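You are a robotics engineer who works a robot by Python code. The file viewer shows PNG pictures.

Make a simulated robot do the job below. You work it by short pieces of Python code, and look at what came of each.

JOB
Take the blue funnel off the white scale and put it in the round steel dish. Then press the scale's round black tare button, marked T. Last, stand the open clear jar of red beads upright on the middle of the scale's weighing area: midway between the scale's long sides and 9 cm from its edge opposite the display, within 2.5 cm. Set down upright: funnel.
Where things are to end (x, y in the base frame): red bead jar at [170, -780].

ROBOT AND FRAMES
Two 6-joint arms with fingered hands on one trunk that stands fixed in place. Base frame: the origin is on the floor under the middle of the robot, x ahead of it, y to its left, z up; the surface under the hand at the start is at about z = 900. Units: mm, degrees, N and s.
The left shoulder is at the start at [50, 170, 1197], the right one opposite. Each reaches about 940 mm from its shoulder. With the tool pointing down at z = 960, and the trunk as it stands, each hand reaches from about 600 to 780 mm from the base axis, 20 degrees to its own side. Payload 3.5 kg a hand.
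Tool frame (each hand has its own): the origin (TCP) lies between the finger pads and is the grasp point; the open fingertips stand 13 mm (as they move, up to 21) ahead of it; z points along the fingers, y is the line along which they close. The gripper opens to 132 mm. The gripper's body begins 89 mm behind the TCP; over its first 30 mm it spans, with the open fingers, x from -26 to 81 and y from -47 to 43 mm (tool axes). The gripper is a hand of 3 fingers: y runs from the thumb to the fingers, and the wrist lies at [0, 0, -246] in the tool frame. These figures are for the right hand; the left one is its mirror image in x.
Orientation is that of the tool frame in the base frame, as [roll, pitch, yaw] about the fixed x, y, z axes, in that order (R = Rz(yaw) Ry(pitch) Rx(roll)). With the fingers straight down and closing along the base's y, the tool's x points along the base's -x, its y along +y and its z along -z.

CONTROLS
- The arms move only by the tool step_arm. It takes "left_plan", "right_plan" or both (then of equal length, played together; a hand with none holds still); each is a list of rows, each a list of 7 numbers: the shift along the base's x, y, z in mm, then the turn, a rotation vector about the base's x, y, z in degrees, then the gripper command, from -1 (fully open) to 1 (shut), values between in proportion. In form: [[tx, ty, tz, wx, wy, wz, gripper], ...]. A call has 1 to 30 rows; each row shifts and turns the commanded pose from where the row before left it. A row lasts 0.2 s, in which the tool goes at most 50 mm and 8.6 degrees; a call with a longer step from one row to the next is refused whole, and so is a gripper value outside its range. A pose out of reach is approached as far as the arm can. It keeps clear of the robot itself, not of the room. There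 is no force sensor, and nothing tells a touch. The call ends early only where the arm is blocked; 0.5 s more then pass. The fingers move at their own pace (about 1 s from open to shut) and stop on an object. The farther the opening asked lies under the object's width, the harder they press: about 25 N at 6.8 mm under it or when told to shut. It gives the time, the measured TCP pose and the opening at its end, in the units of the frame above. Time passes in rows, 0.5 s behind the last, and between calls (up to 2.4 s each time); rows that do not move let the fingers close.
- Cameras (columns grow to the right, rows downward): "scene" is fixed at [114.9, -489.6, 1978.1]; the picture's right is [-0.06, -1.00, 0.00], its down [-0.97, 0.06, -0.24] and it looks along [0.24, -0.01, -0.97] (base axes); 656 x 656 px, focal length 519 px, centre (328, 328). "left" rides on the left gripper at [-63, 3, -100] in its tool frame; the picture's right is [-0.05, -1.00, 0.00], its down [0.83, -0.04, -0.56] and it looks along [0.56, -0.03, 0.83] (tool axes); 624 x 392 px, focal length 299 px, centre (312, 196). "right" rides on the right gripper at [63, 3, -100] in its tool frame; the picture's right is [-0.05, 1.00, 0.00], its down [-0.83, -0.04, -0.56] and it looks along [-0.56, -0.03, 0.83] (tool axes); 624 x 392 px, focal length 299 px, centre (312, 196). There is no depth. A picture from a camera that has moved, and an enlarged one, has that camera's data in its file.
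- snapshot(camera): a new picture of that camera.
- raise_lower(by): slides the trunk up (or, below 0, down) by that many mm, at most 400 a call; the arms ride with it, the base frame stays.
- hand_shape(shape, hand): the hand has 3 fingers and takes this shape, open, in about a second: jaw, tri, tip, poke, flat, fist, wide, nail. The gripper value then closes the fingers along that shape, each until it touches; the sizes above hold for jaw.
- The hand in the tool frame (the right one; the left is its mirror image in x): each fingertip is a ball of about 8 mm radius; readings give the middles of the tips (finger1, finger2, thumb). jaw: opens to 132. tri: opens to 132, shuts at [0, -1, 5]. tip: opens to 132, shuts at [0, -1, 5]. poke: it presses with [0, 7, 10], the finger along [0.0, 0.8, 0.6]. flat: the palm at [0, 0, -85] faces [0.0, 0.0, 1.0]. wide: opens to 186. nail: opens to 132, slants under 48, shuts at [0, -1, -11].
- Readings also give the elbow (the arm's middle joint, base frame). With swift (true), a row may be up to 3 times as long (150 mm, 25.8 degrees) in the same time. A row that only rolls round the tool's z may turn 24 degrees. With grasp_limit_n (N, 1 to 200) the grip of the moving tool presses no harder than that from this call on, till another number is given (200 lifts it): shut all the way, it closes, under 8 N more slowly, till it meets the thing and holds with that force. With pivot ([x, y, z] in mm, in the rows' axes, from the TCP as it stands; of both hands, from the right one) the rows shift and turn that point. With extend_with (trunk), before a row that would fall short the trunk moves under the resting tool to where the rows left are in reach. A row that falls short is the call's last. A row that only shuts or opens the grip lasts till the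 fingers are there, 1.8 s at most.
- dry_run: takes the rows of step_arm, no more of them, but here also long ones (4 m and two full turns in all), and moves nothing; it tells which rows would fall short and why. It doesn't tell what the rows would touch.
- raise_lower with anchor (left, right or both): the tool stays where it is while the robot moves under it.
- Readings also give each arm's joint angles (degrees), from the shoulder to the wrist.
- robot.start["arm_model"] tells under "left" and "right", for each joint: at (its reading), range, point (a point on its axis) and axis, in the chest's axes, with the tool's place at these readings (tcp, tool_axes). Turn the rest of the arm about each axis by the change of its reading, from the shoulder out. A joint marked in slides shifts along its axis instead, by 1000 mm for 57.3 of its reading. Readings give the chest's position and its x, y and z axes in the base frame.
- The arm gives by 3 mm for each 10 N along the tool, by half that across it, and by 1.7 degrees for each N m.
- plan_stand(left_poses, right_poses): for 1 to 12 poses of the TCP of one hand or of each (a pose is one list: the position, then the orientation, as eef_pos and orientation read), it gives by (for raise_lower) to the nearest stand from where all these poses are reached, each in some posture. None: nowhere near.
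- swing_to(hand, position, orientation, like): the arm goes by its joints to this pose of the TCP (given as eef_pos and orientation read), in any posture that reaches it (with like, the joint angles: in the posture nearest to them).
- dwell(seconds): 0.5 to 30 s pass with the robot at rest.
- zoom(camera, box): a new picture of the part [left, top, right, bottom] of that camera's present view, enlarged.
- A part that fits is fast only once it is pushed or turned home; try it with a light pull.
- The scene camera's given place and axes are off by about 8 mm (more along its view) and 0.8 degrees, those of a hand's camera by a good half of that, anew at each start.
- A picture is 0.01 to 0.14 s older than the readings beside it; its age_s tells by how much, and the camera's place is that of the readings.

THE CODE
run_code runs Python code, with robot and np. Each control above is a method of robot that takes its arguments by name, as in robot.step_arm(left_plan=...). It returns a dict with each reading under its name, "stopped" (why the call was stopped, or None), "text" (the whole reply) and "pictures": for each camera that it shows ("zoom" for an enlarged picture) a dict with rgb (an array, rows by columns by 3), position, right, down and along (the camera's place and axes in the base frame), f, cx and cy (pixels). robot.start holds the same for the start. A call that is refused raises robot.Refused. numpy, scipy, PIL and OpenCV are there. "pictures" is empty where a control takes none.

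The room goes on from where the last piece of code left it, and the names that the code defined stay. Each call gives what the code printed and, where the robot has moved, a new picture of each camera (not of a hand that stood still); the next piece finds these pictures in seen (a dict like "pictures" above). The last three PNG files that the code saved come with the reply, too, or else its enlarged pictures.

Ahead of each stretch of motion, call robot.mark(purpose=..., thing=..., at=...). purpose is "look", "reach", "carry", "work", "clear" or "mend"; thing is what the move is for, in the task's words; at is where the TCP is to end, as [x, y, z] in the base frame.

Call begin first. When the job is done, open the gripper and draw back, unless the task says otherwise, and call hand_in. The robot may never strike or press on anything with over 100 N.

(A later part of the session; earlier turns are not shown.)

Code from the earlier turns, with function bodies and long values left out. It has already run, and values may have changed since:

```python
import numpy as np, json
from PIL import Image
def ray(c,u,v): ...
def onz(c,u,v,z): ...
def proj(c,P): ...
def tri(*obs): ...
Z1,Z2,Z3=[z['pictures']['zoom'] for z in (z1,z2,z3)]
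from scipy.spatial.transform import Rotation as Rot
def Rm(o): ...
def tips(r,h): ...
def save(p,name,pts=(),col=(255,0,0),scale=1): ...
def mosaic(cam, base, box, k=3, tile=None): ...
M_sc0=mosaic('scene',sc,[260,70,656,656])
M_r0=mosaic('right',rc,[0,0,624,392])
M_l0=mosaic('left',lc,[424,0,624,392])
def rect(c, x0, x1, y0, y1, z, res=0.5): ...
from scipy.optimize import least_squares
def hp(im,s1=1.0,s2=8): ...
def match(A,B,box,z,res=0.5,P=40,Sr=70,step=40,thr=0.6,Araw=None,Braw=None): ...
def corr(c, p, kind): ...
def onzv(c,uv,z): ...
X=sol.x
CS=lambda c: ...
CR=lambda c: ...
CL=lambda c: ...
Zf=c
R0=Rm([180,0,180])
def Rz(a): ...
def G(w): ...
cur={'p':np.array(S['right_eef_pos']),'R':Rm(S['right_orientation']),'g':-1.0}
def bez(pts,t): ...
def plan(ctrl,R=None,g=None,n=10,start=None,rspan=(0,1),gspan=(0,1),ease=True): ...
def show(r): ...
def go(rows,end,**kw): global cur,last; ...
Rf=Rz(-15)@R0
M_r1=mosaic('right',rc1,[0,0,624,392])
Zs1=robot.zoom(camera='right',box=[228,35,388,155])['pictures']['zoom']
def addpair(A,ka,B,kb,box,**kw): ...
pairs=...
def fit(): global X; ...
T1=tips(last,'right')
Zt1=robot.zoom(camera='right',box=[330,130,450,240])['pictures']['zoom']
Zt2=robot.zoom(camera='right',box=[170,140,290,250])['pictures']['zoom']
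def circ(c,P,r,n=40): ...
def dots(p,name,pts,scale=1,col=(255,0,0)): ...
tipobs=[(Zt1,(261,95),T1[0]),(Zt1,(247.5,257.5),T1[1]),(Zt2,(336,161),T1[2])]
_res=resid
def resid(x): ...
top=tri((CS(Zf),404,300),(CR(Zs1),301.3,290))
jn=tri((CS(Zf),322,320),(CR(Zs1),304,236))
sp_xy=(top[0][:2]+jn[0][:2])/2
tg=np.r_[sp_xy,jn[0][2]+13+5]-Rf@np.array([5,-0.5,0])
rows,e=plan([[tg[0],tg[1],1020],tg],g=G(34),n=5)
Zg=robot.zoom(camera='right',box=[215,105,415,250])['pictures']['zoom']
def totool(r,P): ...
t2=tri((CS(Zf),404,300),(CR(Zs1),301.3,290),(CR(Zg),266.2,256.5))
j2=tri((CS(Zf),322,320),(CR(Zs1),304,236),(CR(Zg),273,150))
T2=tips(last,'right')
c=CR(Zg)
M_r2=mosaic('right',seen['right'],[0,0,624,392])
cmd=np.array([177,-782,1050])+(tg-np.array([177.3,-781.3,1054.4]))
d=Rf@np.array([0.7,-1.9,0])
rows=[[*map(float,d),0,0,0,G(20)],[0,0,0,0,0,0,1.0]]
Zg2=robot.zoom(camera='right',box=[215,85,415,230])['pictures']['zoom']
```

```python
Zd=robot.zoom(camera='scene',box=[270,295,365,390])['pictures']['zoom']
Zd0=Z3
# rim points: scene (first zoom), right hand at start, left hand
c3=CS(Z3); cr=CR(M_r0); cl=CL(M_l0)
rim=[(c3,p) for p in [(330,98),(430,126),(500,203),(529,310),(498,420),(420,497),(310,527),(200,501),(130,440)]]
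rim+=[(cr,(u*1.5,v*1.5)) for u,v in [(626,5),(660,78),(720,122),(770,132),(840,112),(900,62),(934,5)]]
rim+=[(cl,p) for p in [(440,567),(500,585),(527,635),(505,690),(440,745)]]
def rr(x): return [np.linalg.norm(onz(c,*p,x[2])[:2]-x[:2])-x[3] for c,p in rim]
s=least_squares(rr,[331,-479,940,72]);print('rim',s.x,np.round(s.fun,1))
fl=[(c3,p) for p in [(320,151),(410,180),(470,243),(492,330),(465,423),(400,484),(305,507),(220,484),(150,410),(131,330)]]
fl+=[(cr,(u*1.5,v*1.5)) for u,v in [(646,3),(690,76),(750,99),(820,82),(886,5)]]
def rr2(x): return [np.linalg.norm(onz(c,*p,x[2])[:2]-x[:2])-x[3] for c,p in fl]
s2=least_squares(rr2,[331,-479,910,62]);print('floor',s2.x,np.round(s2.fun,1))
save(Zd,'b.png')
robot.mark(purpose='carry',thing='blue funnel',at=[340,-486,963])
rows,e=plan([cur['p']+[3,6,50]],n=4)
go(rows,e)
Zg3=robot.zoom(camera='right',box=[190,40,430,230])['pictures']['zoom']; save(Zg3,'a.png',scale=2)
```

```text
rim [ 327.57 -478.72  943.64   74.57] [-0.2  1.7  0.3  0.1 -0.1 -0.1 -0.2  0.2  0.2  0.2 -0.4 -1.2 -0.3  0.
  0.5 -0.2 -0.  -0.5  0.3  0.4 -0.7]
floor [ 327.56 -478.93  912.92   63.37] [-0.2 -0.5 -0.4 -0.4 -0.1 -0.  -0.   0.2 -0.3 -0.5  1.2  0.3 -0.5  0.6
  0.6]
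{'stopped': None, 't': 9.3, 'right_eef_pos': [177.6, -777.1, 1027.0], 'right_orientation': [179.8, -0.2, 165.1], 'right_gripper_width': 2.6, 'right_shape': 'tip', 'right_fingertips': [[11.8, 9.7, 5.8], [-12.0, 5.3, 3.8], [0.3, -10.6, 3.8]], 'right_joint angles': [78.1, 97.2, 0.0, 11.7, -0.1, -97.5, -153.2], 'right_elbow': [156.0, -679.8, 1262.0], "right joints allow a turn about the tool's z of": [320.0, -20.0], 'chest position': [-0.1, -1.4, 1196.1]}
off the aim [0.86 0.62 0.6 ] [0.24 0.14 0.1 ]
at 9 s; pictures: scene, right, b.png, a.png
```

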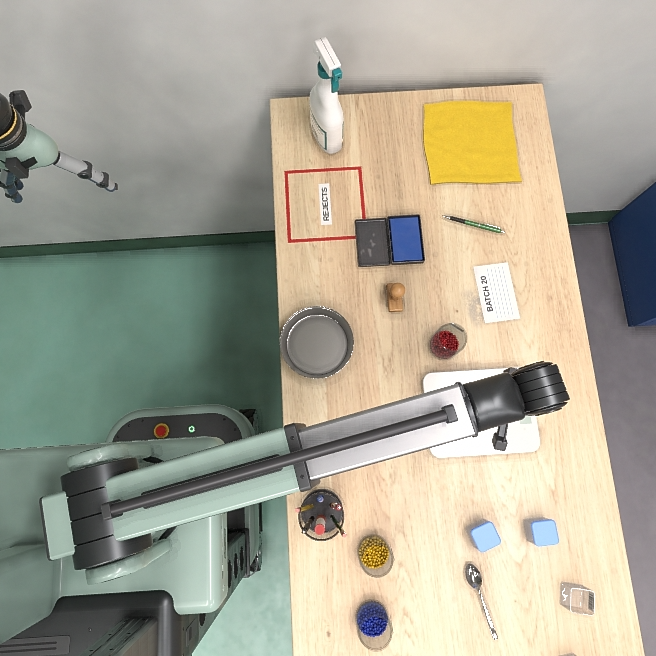

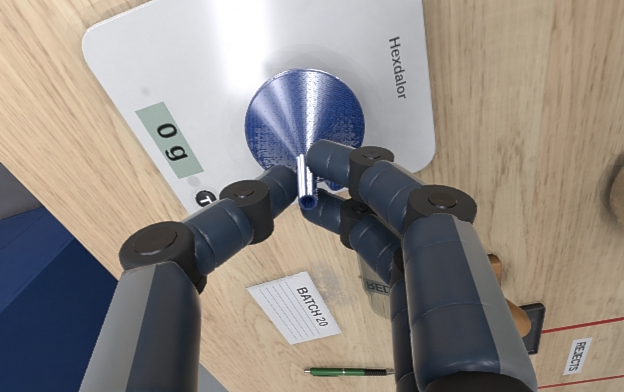

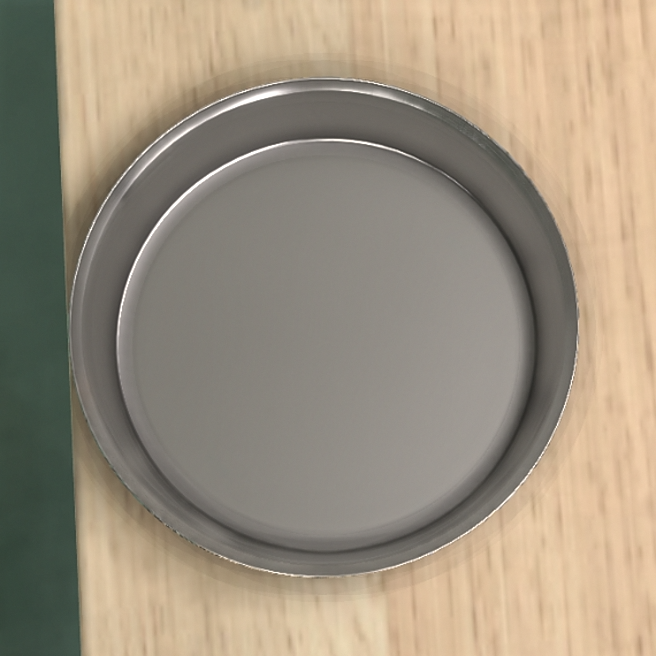

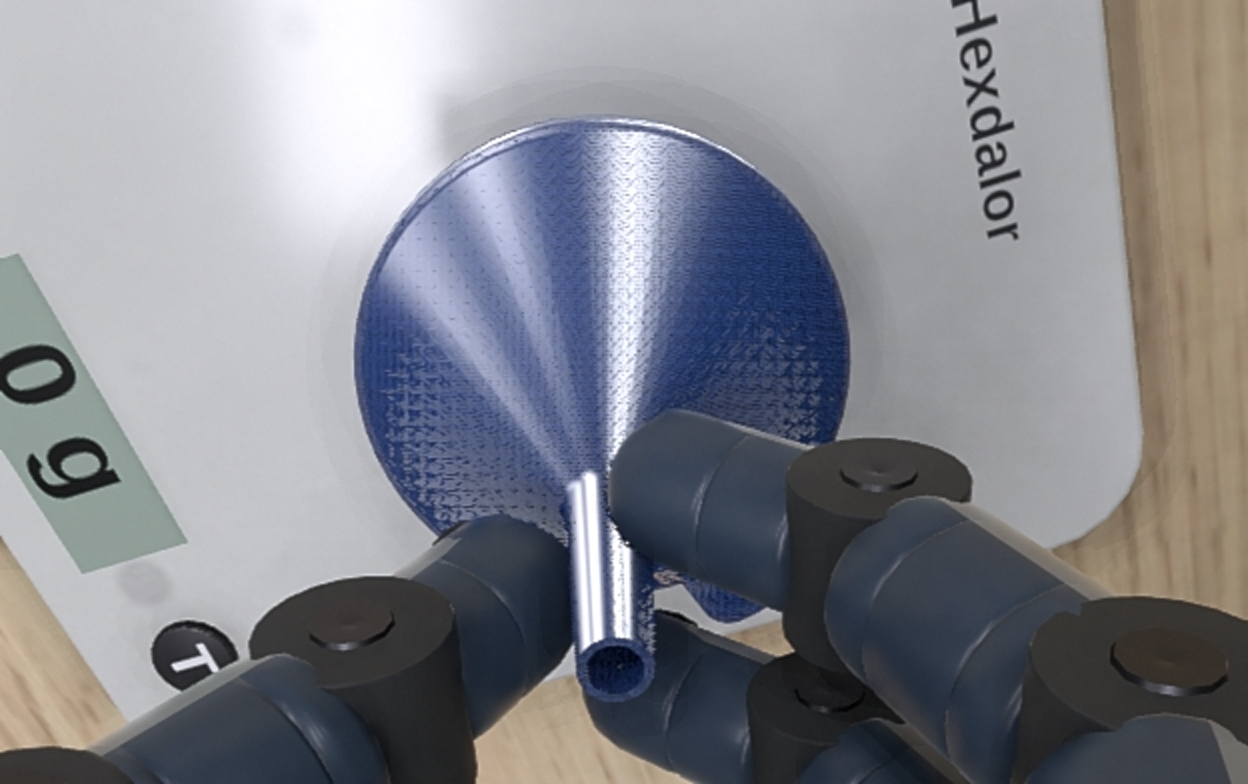

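```python
Zb3=robot.zoom(camera='right',box=[130,130,260,212])['pictures']['zoom']; save(Zb3,'b.png',scale=2)
Zbs=robot.zoom(camera='scene',box=[490,355,550,415])['pictures']['zoom']
r_lift=last
robot.mark(purpose='carry',thing='blue funnel',at=[334,-487,963])
rows,e=plan([[215,-690,1050],[334,-490,1075],[334,-487.5,1040],[334,-487.5,985]],n=13)
rows2,e2=plan([[334,-487.5,963]],n=3,start=e)
# check the funnel's clearance over the dish's rim
p=cur['p'].copy()
for r_ in rows+rows2:
    p=p+r_[:3]; print(p.round(0),'base z',round(p[2]-61),'edge from dish centre',round(np.hypot(p[0]-5.5-327.6,p[1]+1+478.8)+36),round(np.linalg.norm(r_[:3])))
print(robot.dry_run(right_plan=rows+rows2)['text'])
```

```text
[ 181. -767. 1029.] base z 968 edge from dish centre 361 12
[ 190. -749. 1033.] base z 972 edge from dish centre 341 20
[ 202. -725. 1038.] base z 977 edge from dish centre 314 27
[ 217. -697. 1043.] base z 982 edge from dish centre 282 32
[ 234. -665. 1047.] base z 986 edge from dish centre 246 36
[ 253. -632. 1050.] base z 989 edge from dish centre 208 39
[ 272. -597. 1052.] base z 991 edge from dish centre 169 39
[ 291. -564. 1052.] base z 991 edge from dish centre 130 39
[ 309. -532. 1048.] base z 987 edge from dish centre 94 36
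[ 324. -506. 1037.] base z 976 edge from dish centre 64 32
[ 332. -491. 1017.] base z 956 edge from dish centre 47 27
[ 334. -488.  997.] base z 936 edge from dish centre 44 20
[ 334. -488.  985.] base z 924 edge from dish centre 44 12
[ 334. -488.  979.] base z 918 edge from dish centre 44 6
[ 334. -488.  969.] base z 908 edge from dish centre 44 10
[ 334. -488.  963.] base z 902 edge from dish centre 44 6
every row is in reach
right fingertips at the last pose, as now bent (base frame): [[325.0, -475.0, 958.0], [347.0, -485.0, 960.0], [332.0, -497.0, 960.0]]
at 9 s; pictures: scene, b.png
```

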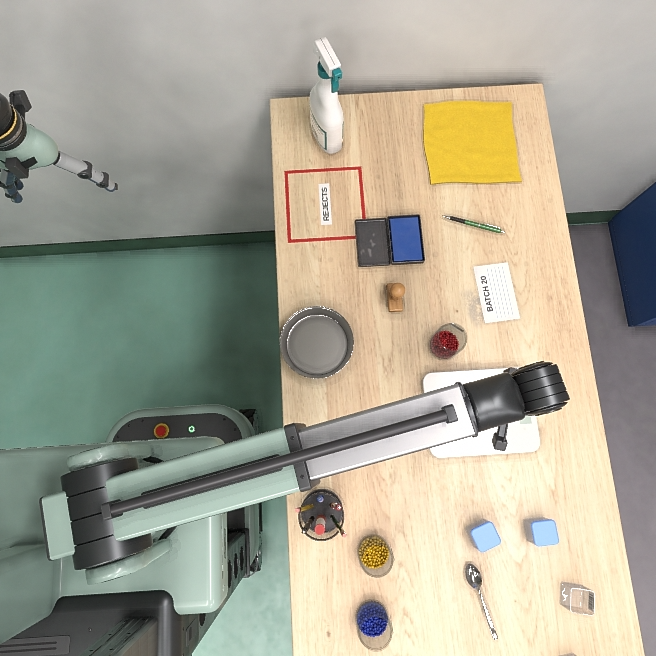

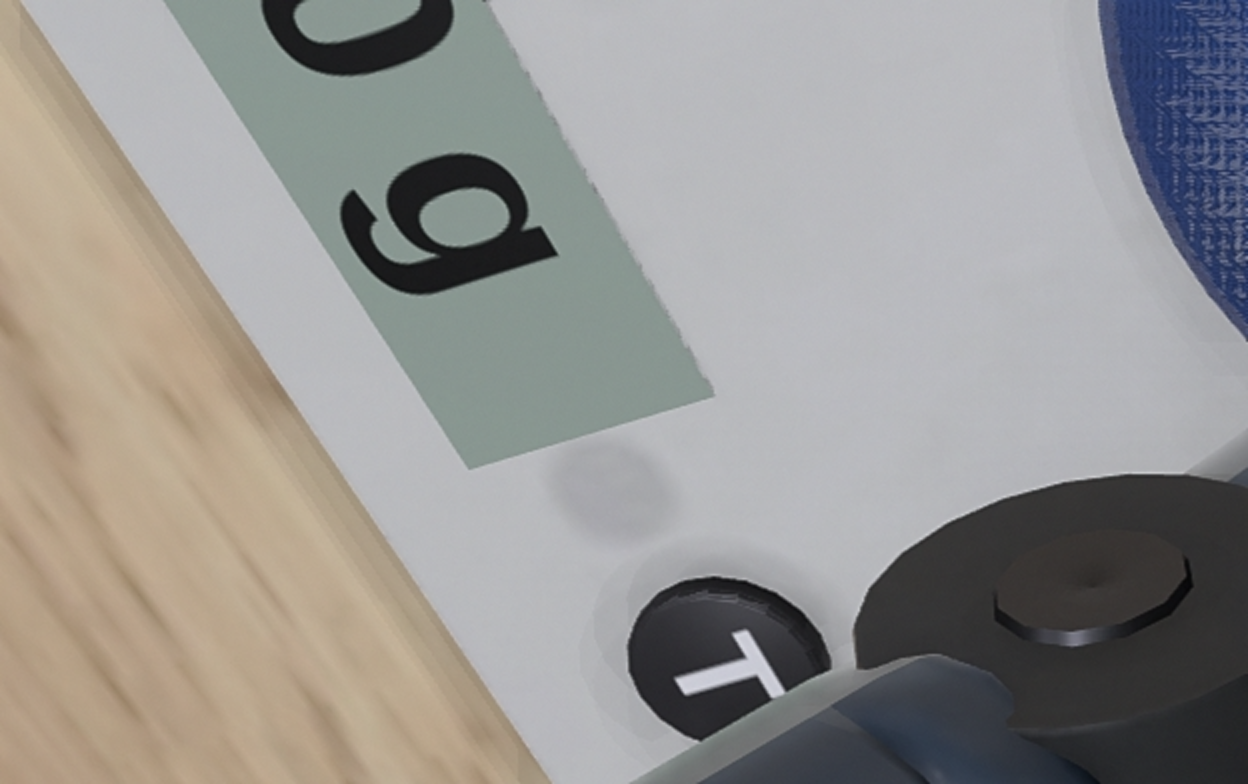

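```python
pairs+= [addpair(M_sc0,'s',M_r2,'r',(270,600,-1020,-780),thr=0.6),
       addpair(M_sc0,'s',M_r2,'r',(90,300,-670,-540),thr=0.6,step=25),
       addpair(M_sc0,'s',M_r2,'r',(60,300,-1020,-935),thr=0.6,step=25)]
fit()
c=CR(M_r2)
print('display',tri((CS(Z1),515,394),(CR(M_r1),549,270),(c,405,381)),tri((CS(Z1),570,391),(CR(M_r1),470,297),(c,302,415)))
print('spout',tri((CS(Zf),404,300),(CR(Zs1),301.3,290),(CR(Zg),266.2,256.5)),'smudge',tri((CS(Z1),376,446),(CR(M_r1),736,116),(c,648,180)))
print('T foot',tri((CS(Z1),525,193.5),(CR(Zb3),340,343)))
zc=float(X[18]); print('table',zc)
```

```text
48 [-0.76  1.02  0.  ]
20 [-1.59 -1.53  0.  ]
5 [-1.07  2.7   0.  ]
[  2.85  -1.78   8.53  -0.86  -0.15   0.14   2.05   0.26  -6.71   0.14
   0.2   -0.36  -4.09  -4.46  -2.39  -0.     0.09  -0.55 899.15] 
 [1.45 1.6  1.33 0.08 0.08 0.04 0.47 0.5  1.54 0.03 0.03 0.03 1.49 2.09
 1.88 0.17 0.17 0.16 1.49]
[0.25 0.15] [0.09 0.06] [0.3  0.06] [0.28 0.21] [0.13 0.15] [0.35 0.16] [0.3 0.8] [1.   1.13] [0.64 2.15] 
display (array([ 143.2, -875.4,  913.9]), [0.1, 0.2, 0.1]) (array([ 143. , -898.9,  914.4]), [0.2, 0.4, 0.2])
spout (array([ 172.7, -782. ,  990.3]), [0.3, 0.4, 0.3]) smudge (array([ 124.8, -812.9,  914.9]), [0.2, 0.1, 0.1])
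T foot (array([ 227.2, -890.7,  918.6]), [0.8, 0.8])
table 899.1456273011911
at 9 s; pictures: none, as the robot has not moved
```

```python
rows,e=plan([[215,-690,1050],[335,-490,1075],[335,-488,1040],[335,-488,962.5]],n=17)
print([round(float(np.linalg.norm(r_[:3]))) for r_ in rows])
go(rows,e)
Zg4=robot.zoom(camera='right',box=[150,10,470,220])['pictures']['zoom']; save(Zg4,'a.png',scale=2)
Zg5=robot.zoom(camera='right',box=[190,40,430,230])['pictures']['zoom']; save(Zg5,'b.png',scale=2)
```

```text
[9, 14, 19, 23, 26, 28, 30, 31, 31, 31, 30, 28, 26, 22, 19, 14, 9]
{'stopped': None, 't': 13.2, 'right_eef_pos': [337.3, -485.2, 968.0], 'right_orientation': [179.7, -0.3, 165.1], 'right_gripper_width': 3.3, 'right_shape': 'tip', 'right_fingertips': [[12.0, 7.5, 4.7], [-12.2, 3.4, 4.6], [0.3, -10.6, 3.8]], 'right_joint angles': [47.6, 92.4, 0.0, 0.5, 0.0, -92.7, -122.7], 'right_elbow': [271.9, -414.3, 1207.5], "right joints allow a turn about the tool's z of": [290.0, -50.0], 'chest position': [0.0, -0.6, 1196.8]}
off the aim [2.3 2.8 5.5] [0.37 0.21 0.1 ]
at 13 s; pictures: scene, right, a.png, b.png
```

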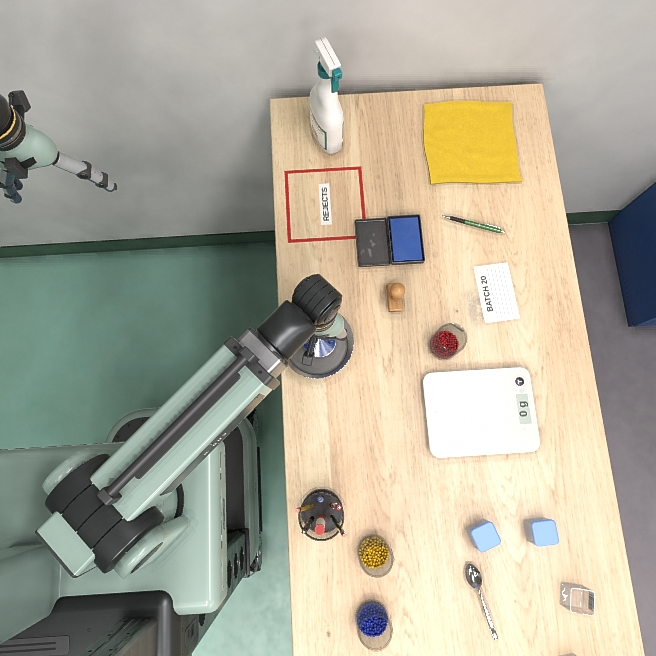

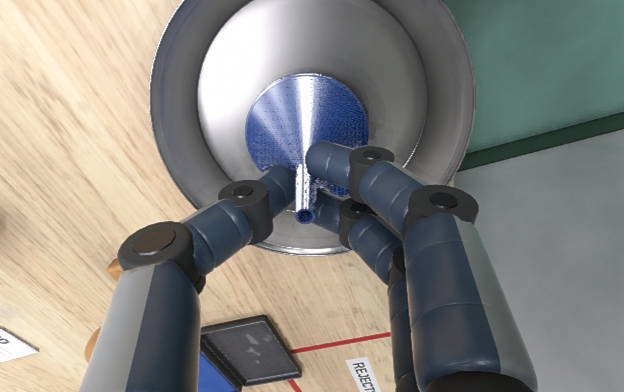

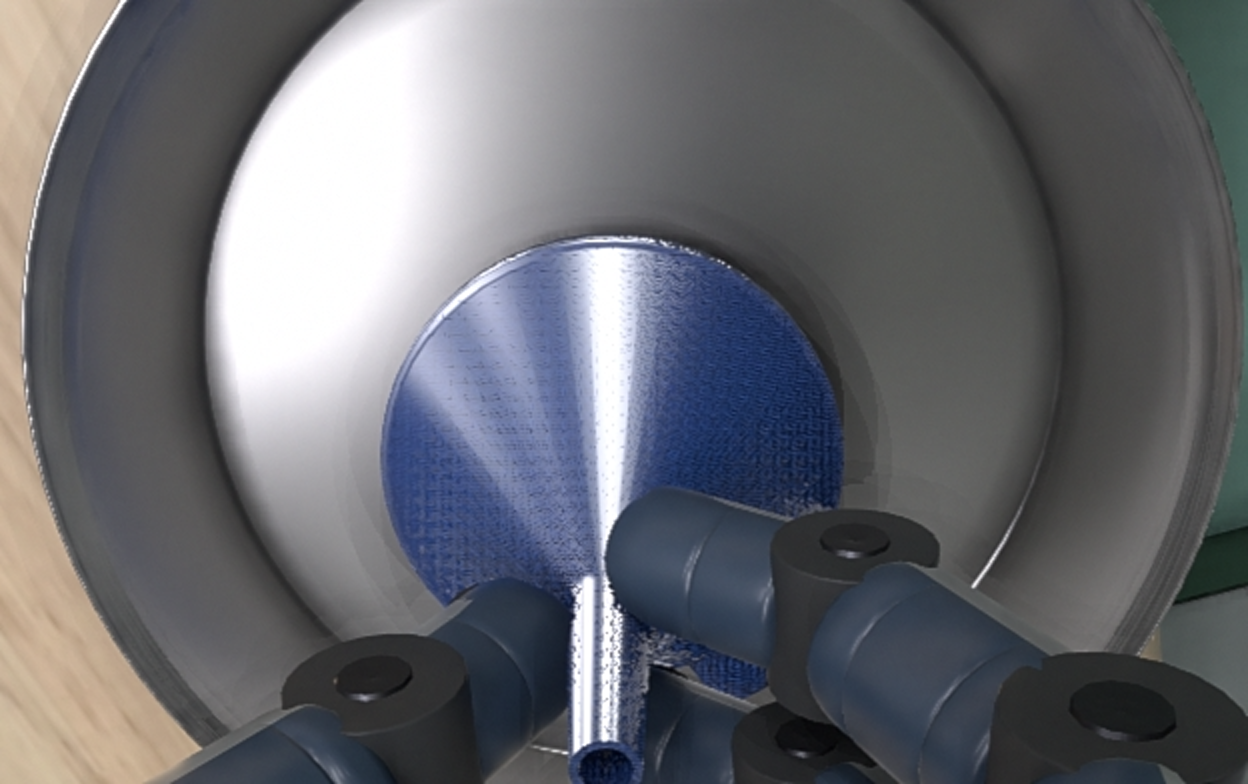

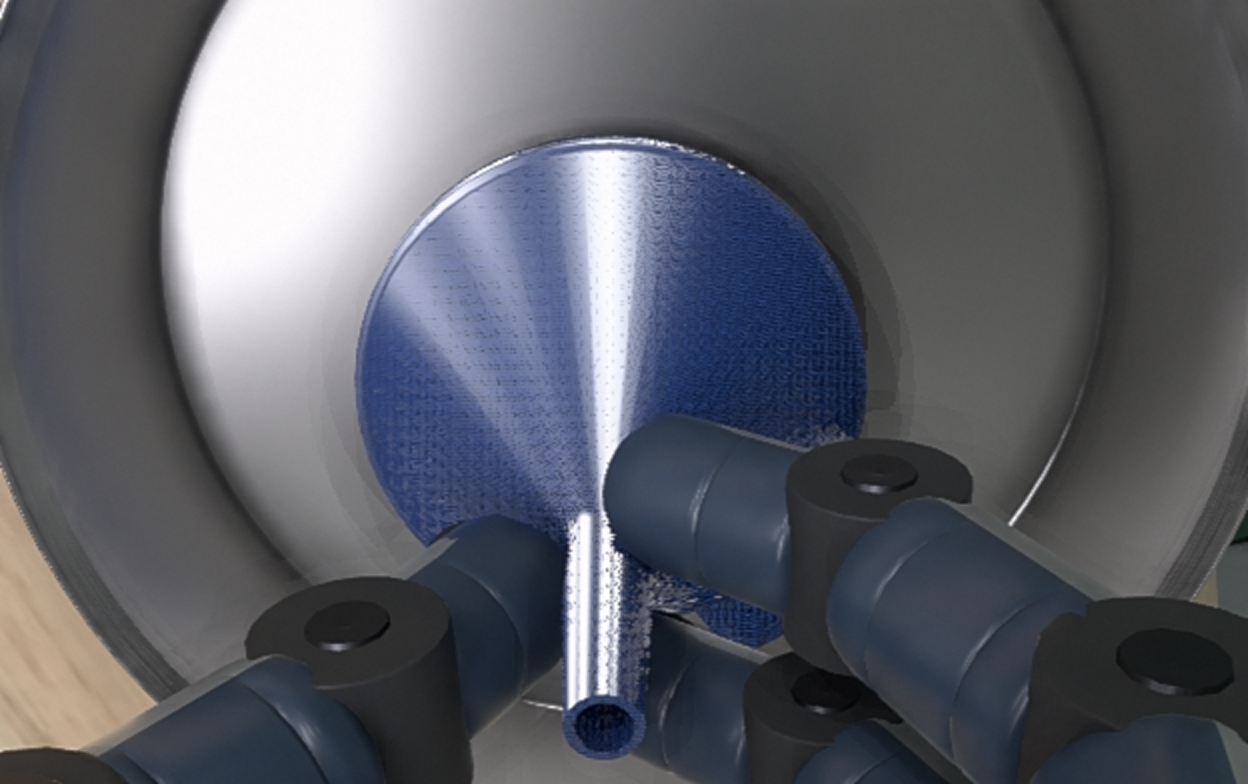

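```python
Zsc=robot.zoom(camera='scene',box=[410,350,550,470])['pictures']['zoom']; save(Zsc,'a.png')
Zbs=robot.zoom(camera='scene',box=[495,357,545,407])['pictures']['zoom']; save(Zbs,'b.png')
c2=CS(Z2)
jr=[(c2,p) for p in [(347,150),(402,172),(434,212),(441,258),(420,308),(385,333),(340,338),(294,315),(262,275),(253,235),(268,190),(300,161)]]
jr+=[(CR(M_r1),p) for p in [(1114,815),(1130,852),(1165,874),(1205,880),(1255,868),(1285,848)]]
def rr3(x): return [np.linalg.norm(onz(c,*p,x[2])[:2]-x[:2])-x[3] for c,p in jr]
s3=least_squares(rr3,[312,-743,980,28]);print('jar rim',s3.x,np.round(s3.fun,1))
jb=[(c2,p) for p in [(194,300),(203,340),(230,375),(280,394),(330,383),(200,262)]]
def rr4(x): return [np.linalg.norm(onz(c,*p,X[18]+2)[:2]-x[:2])-x[2] for c,p in jb]
s4=least_squares(rr4,[312,-743,28]);print('jar base',s4.x,np.round(s4.fun,1))
jx,jy,jz,jrad=s3.x
pts=[[jx+jrad*np.cos(a),jy+jrad*np.sin(a),z] for a in np.linspace(0,6.28,60) for z in (jz,X[18])]
dots(c2,'j1.png',pts);dots(CR(M_r1),'j2.png',pts);dots(CR(M_r2),'j3.png',pts)
i1=np.array(Image.open('j1.png'));i2=np.array(Image.open('j2.png'))[400:1056,950:1400];i3=np.array(Image.open('j3.png'))[520:1176,950:1400]
Image.fromarray(np.hstack([i1,i2,i3])).save('c.png')
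save(Zsc,'a.png');save(Zbs,'b.png');Image.fromarray(np.hstack([i1,i2,i3])).save('c.png')
```

```text
jar rim [ 312.64 -742.25  991.63   27.73] [ 0.5 -0.3 -0.3 -0.4  0.   0.6  0.7 -0.5 -0.3  0.2  0.1  0.3 -0.2 -0.6
  0.3  1.1  0.2 -1.3]
jar base [ 312.25 -742.69   29.15] [-0.4 -0.2  0.3  0.2 -0.2  0.4]
at 13 s; pictures: a.png, b.png, c.png
```

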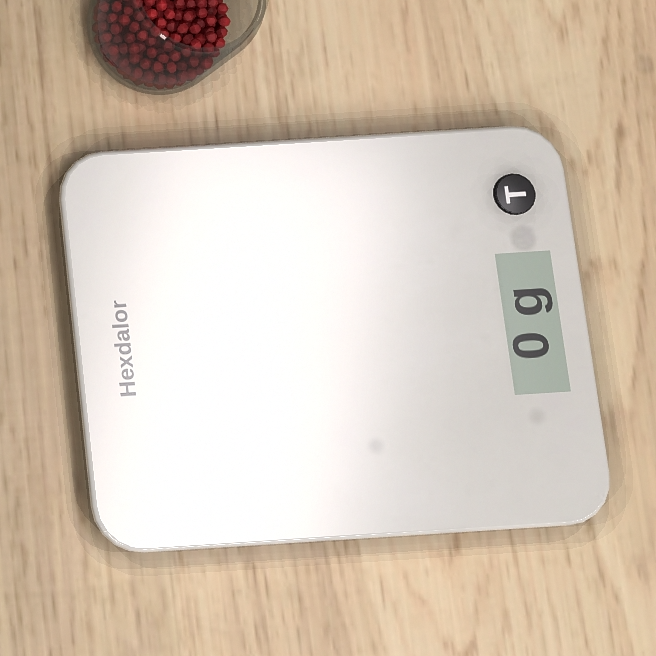

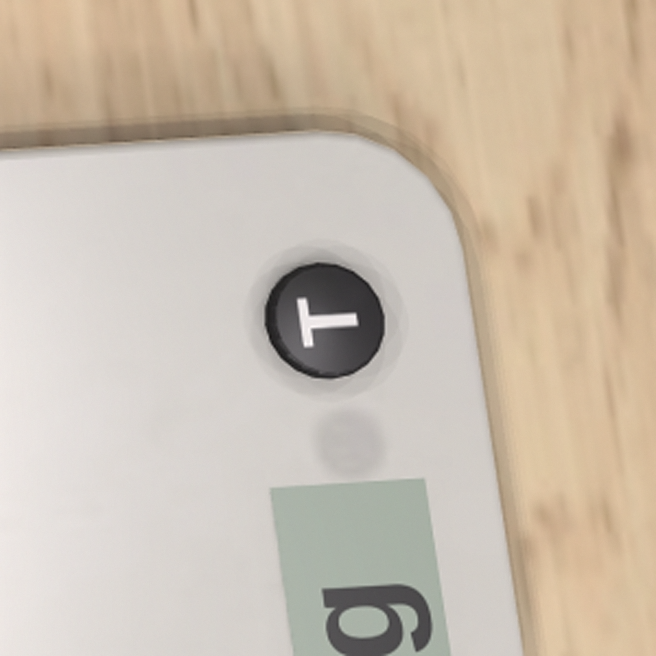

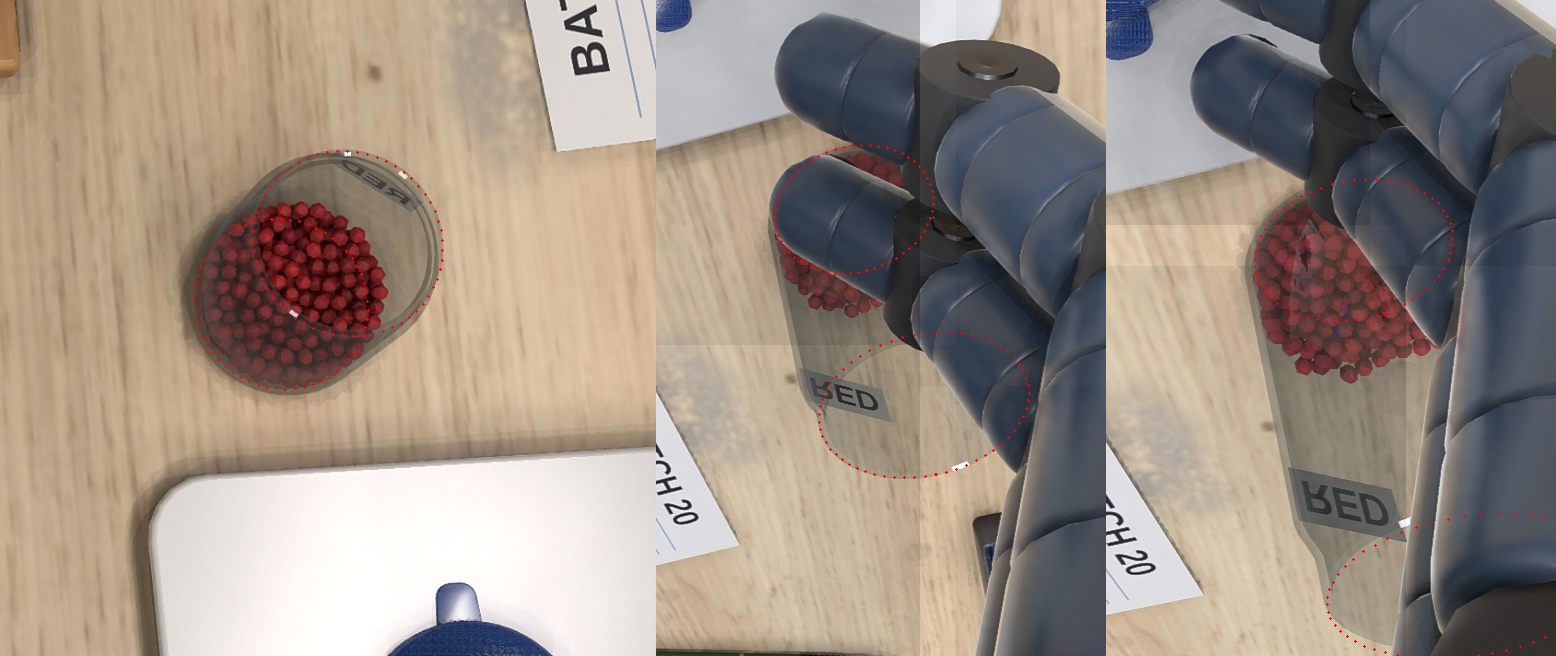

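```python
btn=onz(CS(Zbs),329,320,919); print(btn)
u=np.r_[btn[:2]-[50,-170],0];u/=np.linalg.norm(u)
def tilt(t,psi): return Rot.from_rotvec(np.radians(t)*np.cross([0,0,-1],u)).as_matrix()@Rz(psi)@R0
Rb=tilt(14,-45); print(Rb[:,2])
ball=np.array([0,0.6,5.2])
pb=btn+[0,0,8]-Rb@ball; print('TCP at touch',pb)
p0=cur['p'].copy()
rowsA=[[0,0,2,0,0,0,G(20)],[0,0,2,0,0,0,G(40)]]
eA={'p':p0+[0,0,4],'R':Rf,'g':G(40)}
rowsB,eB=plan([eA['p']+[0,0,60]],n=3,start=eA,ease=False)
rowsB=[[0,0,12,0,0,0,G(40)],[0,0,22,0,0,0,G(44)],[0,-2,26,0,0,0,G(44)]];eB={'p':eA['p']+[0,-2,60],'R':Rf,'g':G(44)}
rowsC,eC=plan([[330,-520,1075],[250,-800,1075],[pb[0],pb[1],1050],pb+[0,0,50]],Rb,G(44),n=13,start=eB,rspan=(0.1,0.9))
rowsD,eD=plan([pb+[0,0,-6]],n=4,start=eC)
p=eB['p'].copy()
for r_ in rowsC:
    p=p+r_[:3]; print(p.round(0),round(np.linalg.norm(r_[:3])),round(np.linalg.norm(r_[3:6]),1),'to jar',round(np.hypot(p[0]-312,p[1]+742)))
print(robot.dry_run(right_plan=rowsA+rowsB+rowsC+rowsD)['text'])
```

```text
[ 227.6  -885.91  919.  ]
[ 0.06 -0.23 -0.97]
TCP at touch [ 226.87 -885.1   932.12]
[ 333. -500. 1036.] 14 0.0 to jar 243
[ 327. -522. 1045.] 24 0.9 to jar 220
[ 319. -553. 1053.] 33 2.2 to jar 189
[ 309. -591. 1058.] 39 3.2 to jar 151
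[ 297. -633. 1062.] 44 3.8 to jar 110
[ 285. -678. 1062.] 47 4.2 to jar 70
[ 272. -724. 1061.] 48 4.4 to jar 44
[ 259. -769. 1056.] 47 4.2 to jar 59
[ 248. -810. 1049.] 44 3.8 to jar 94
[ 238. -846. 1036.] 39 3.2 to jar 128
[ 230. -872. 1018.] 33 2.2 to jar 154
[ 227. -883.  996.] 24 0.9 to jar 165
[ 227. -885.  982.] 14 0.0 to jar 167
every row is in reach
right fingertips at the last pose, as now bent (base frame): [[225.0, -872.0, 919.0], [239.0, -891.0, 925.0], [220.0, -893.0, 925.0]]
at 13 s; pictures: scene
```

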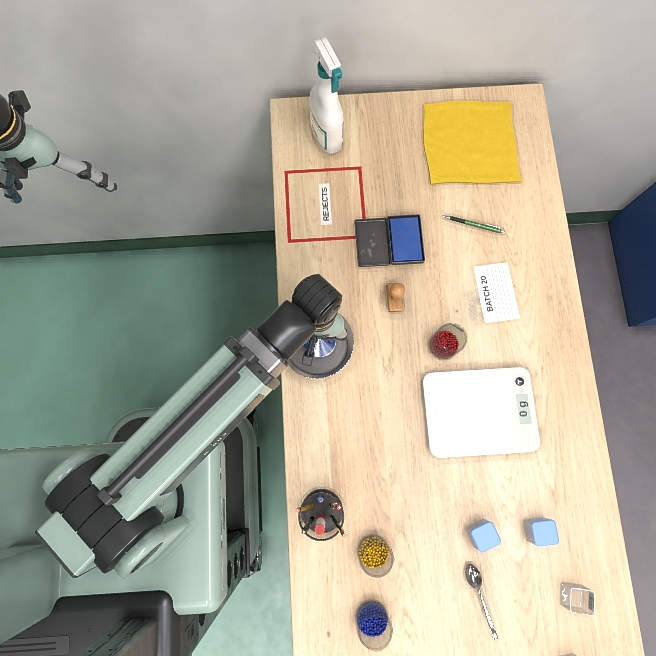

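```python
robot.mark(purpose='clear',thing='blue funnel',at=[float(v) for v in eB['p']])
rowsA=[[0,0,1,0,0,0,G(16)],[0,0,1,0,0,0,G(32)],[0,0,2,0,0,0,G(44)]]
go(rowsA+rowsB,eB)
Zrel=robot.snapshot(camera='right')['pictures']['right']; save(Zrel,'a.png',scale=2)
```

```text
{'stopped': None, 't': 15.7, 'right_eef_pos': [334.5, -487.9, 1029.2], 'right_orientation': [179.8, -0.2, 165.1], 'right_gripper_width': 43.3, 'right_shape': 'tip', 'right_fingertips': [[12.2, 30.4, 5.3], [-11.8, 30.2, 4.8], [0.0, -31.0, 3.8]], 'right_joint angles': [48.3, 100.6, 0.0, 0.9, 0.0, -100.9, -123.4], 'right_elbow': [269.9, -417.1, 1257.5], "right joints allow a turn about the tool's z of": [290.0, -40.0], 'chest position': [0.5, -1.1, 1196.7]}
off the aim [-0.5  2.1  2.7] [0.24 0.14 0.1 ]
at 16 s; pictures: scene, right, a.png
```

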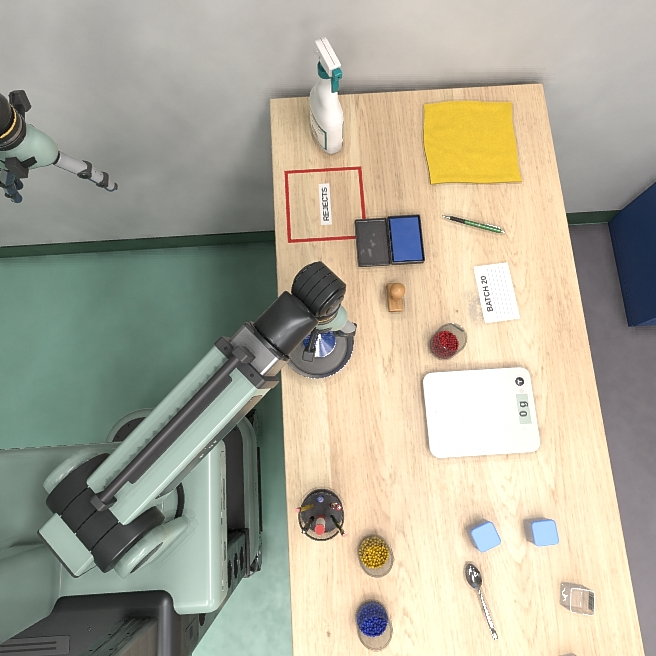

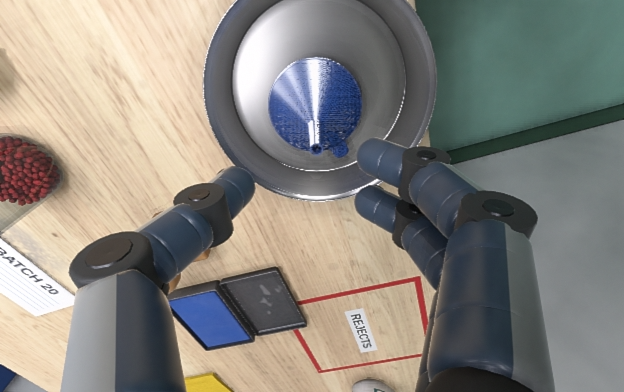

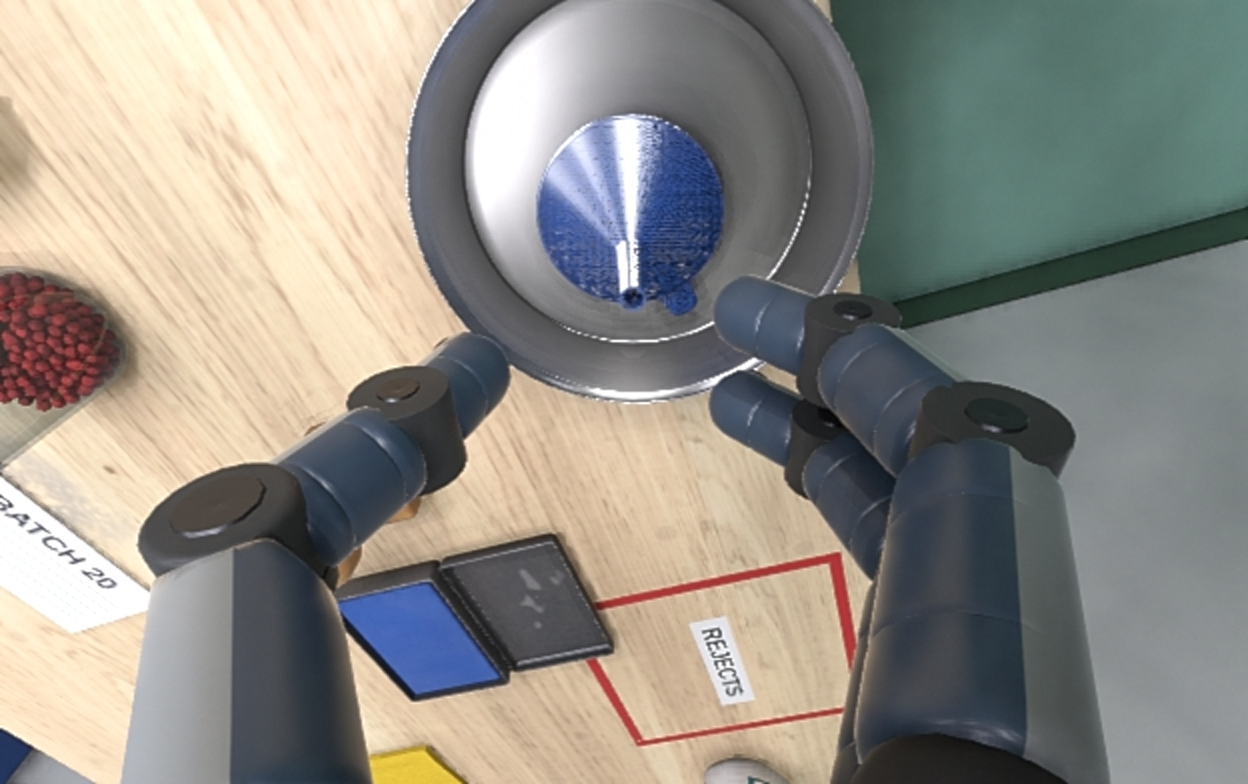

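```python
M_r3=mosaic('right',Zrel,[0,0,624,392])
robot.mark(purpose='reach',thing='tare button',at=[float(v) for v in pb])
r=robot.hand_shape(shape='poke',hand='right'); show(r); last=r
```

```text
{'stopped': None, 't': 17.3, 'right_eef_pos': [334.5, -487.9, 1029.1], 'right_orientation': [179.8, -0.2, 165.1], 'right_gripper_width': 0.0, 'right_shape': 'poke', 'right_fingertips': [[12.1, 14.9, -18.4], [-11.8, 15.3, -17.6], [-0.4, 25.5, -14.2]], 'right_joint angles': [48.4, 100.6, 0.0, 0.9, 0.0, -100.9, -123.4], 'right_elbow': [269.9, -417.1, 1257.5], 'chest position': [0.5, -1.1, 1196.7]}
at 17 s; pictures: scene, right, 125_zoom.png, 126_zoom.png, 127_zoom.png
```

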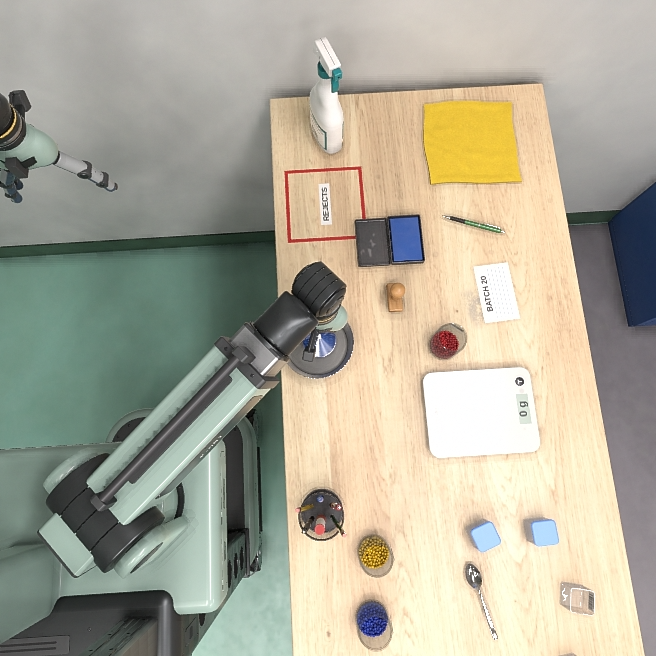

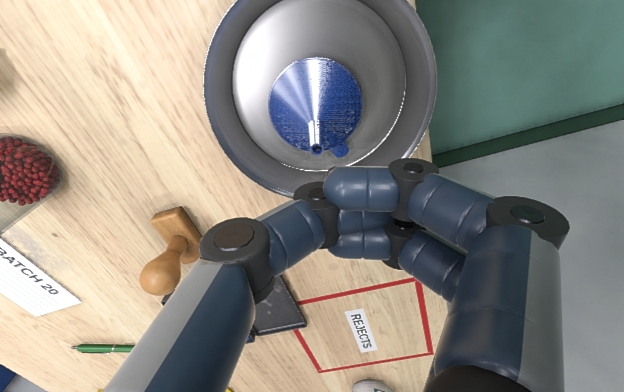

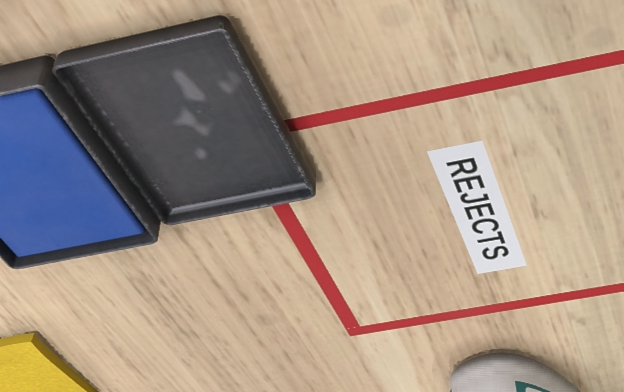

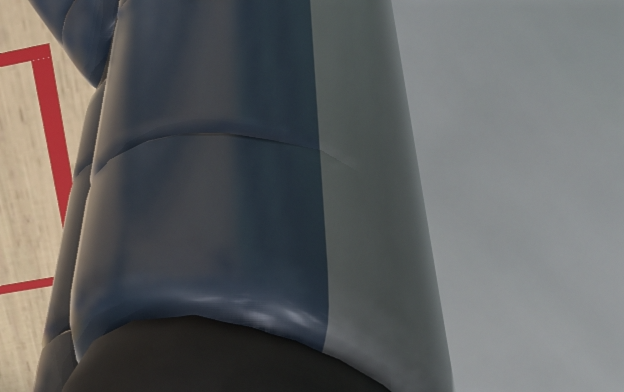

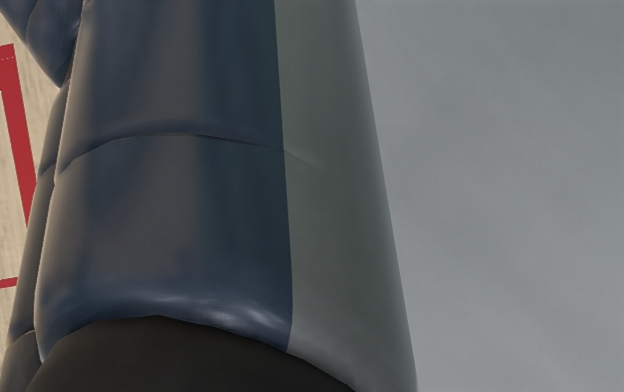

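```python
cur['g']=-1.0
rowsC,eC=plan([[330,-520,1075],[250,-800,1075],[pb[0],pb[1],1050],pb+[0,0,48]],Rb,-1.0,n=13,rspan=(0.1,0.9))
go(rowsC,eC)
Zp=robot.zoom(camera='right',box=[200,60,440,230])['pictures']['zoom']; save(Zp,'a.png',scale=2)
```

```text
{'stopped': None, 't': 21.2, 'right_eef_pos': [226.1, -884.0, 980.2], 'right_orientation': [-172.7, 11.9, 136.0], 'right_gripper_width': 0.0, 'right_shape': 'poke', 'right_fingertips': [[11.9, 16.0, -20.2], [-11.9, 16.6, -20.3], [0.1, 27.3, -16.1]], 'right_joint angles': [76.2, 92.1, 0.0, 14.6, 0.1, -78.2, -121.4], 'right_elbow': [189.7, -728.9, 1218.8], "right joints allow a turn about the tool's z of": [290.0, -50.0], 'chest position': [-0.6, -1.8, 1196.2]}
off the aim [-0.77  1.1   0.08] [0.06 0.02 0.24]
at 21 s; pictures: scene, right, a.png
```

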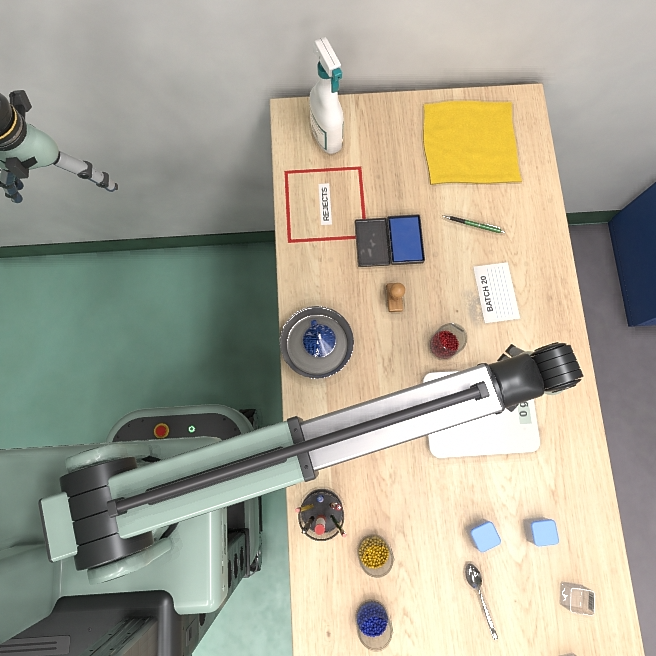

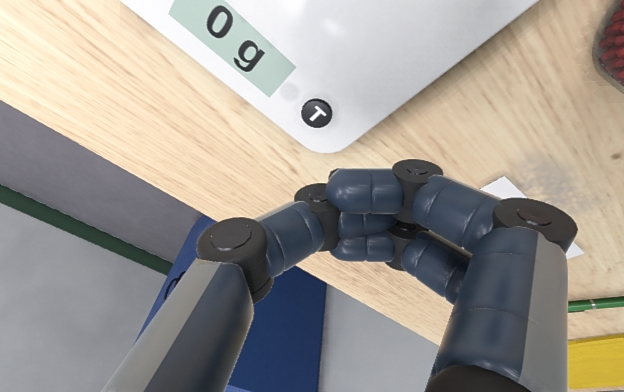

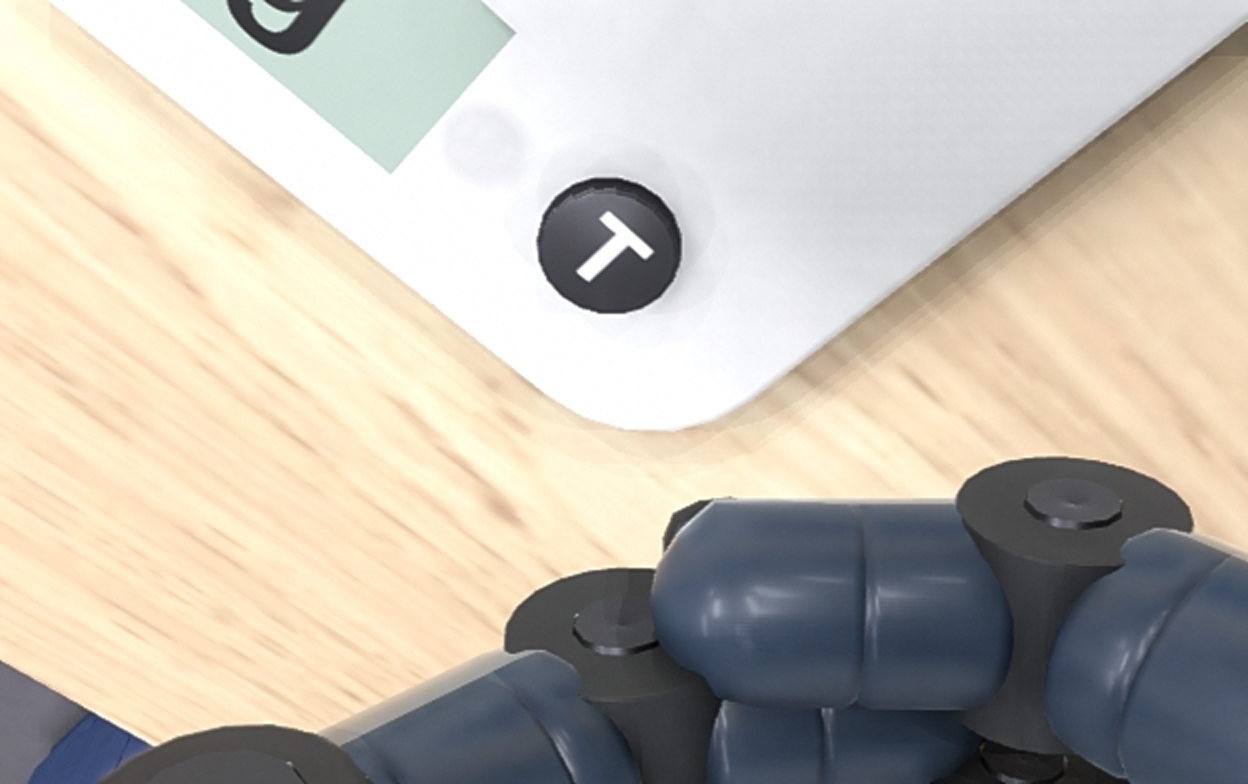

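```python
M_r4=mosaic('right',seen['right'],[0,0,624,392]); r_above=last
Zp2=robot.zoom(camera='right',box=[265,70,369,135])['pictures']['zoom']
robot.mark(purpose='mend',thing='tare button',at=last['right_eef_pos'])
r=robot.hand_shape(shape='jaw',hand='right'); show(r); last=r
pairs+=[addpair(M_sc0,'s',M_r3,'r',(330,800,-900,-400),thr=0.65),
        addpair(M_sc0,'s',M_r4,'r',(120,480,-1020,-770),thr=0.6,step=25)]
fit()
print('T foot',tri((CS(Zbs),357,320),(CR(Zb3),340,343),(CR(Zp),291.5,138.5)))
print('T bar ends',tri((CS(Zbs),301.5,298),(CR(Zb3),370,316),(CR(Zp),302,107.5)),tri((CS(Zbs),309,347),(CR(Zp),325,127.5)),tri((CS(Zbs),309,347),(CR(Zb3),370,316),(CR(Zp),302,107.5)))
print('display corners',tri((CS(Zbs),270,488),(CR(Zb3),357.5,198),(CR(Zp),257.5,16.5)),tri((CS(Zbs),425,478),(CR(Zb3),234.5,234.5),(CR(Zp),195.5,87)))
save(Zp2,'a.png',scale=2)
```

```text
{'stopped': None, 't': 22.1, 'right_eef_pos': [226.1, -884.0, 980.3], 'right_orientation': [-172.7, 11.9, 136.0], 'right_gripper_width': 129.1, 'right_shape': 'jaw', 'right_fingertips': [[12.1, 69.3, 7.3], [-12.3, 68.8, 6.1], [-0.1, -69.0, 5.7]], 'right_joint angles': [76.2, 92.1, 0.0, 14.6, 0.1, -78.2, -121.4], 'right_elbow': [189.7, -728.9, 1218.8], 'chest position': [-0.6, -1.8, 1196.2]}
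34 [-0.5  -0.83  0.  ]
56 [-2.7   0.27  0.  ]
[  2.45  -2.41   9.6   -0.95  -0.19   0.16   3.2   -0.54  -7.17   0.19
   0.23  -0.35  -4.88  -3.97  -1.65  -0.05   0.06  -0.53 899.28] 
 [1.31 1.51 0.76 0.07 0.07 0.02 0.37 0.46 0.58 0.03 0.02 0.02 1.45 1.95
 1.82 0.17 0.17 0.15 0.7 ]
[0.15 0.27] [0.08 0.05] [0.34 0.09] [0.41 0.37] [0.16 0.15] [0.52 0.2 ] [0.25 0.79] [0.86 1.09] [0.52 2.23] [0.58 0.36] [2.28 1.53] 
T foot (array([ 226. , -889. ,  918.3]), [0.6, 0.9, 1.0])
T bar ends (array([ 229.4, -888.4,  902.7]), [3.2, 2.5, 3.3]) (array([ 221.4, -871.8,  938.5]), [1.5, 1.5]) (array([ 222.2, -880.8,  918.7]), [0.6, 0.8, 1.1])
display corners (array([ 200.9, -872.2,  917.2]), [0.9, 0.6, 1.0]) (array([ 201.1, -896.5,  916.4]), [0.8, 0.8, 1.2])
at 22 s; pictures: scene, right, a.png
```

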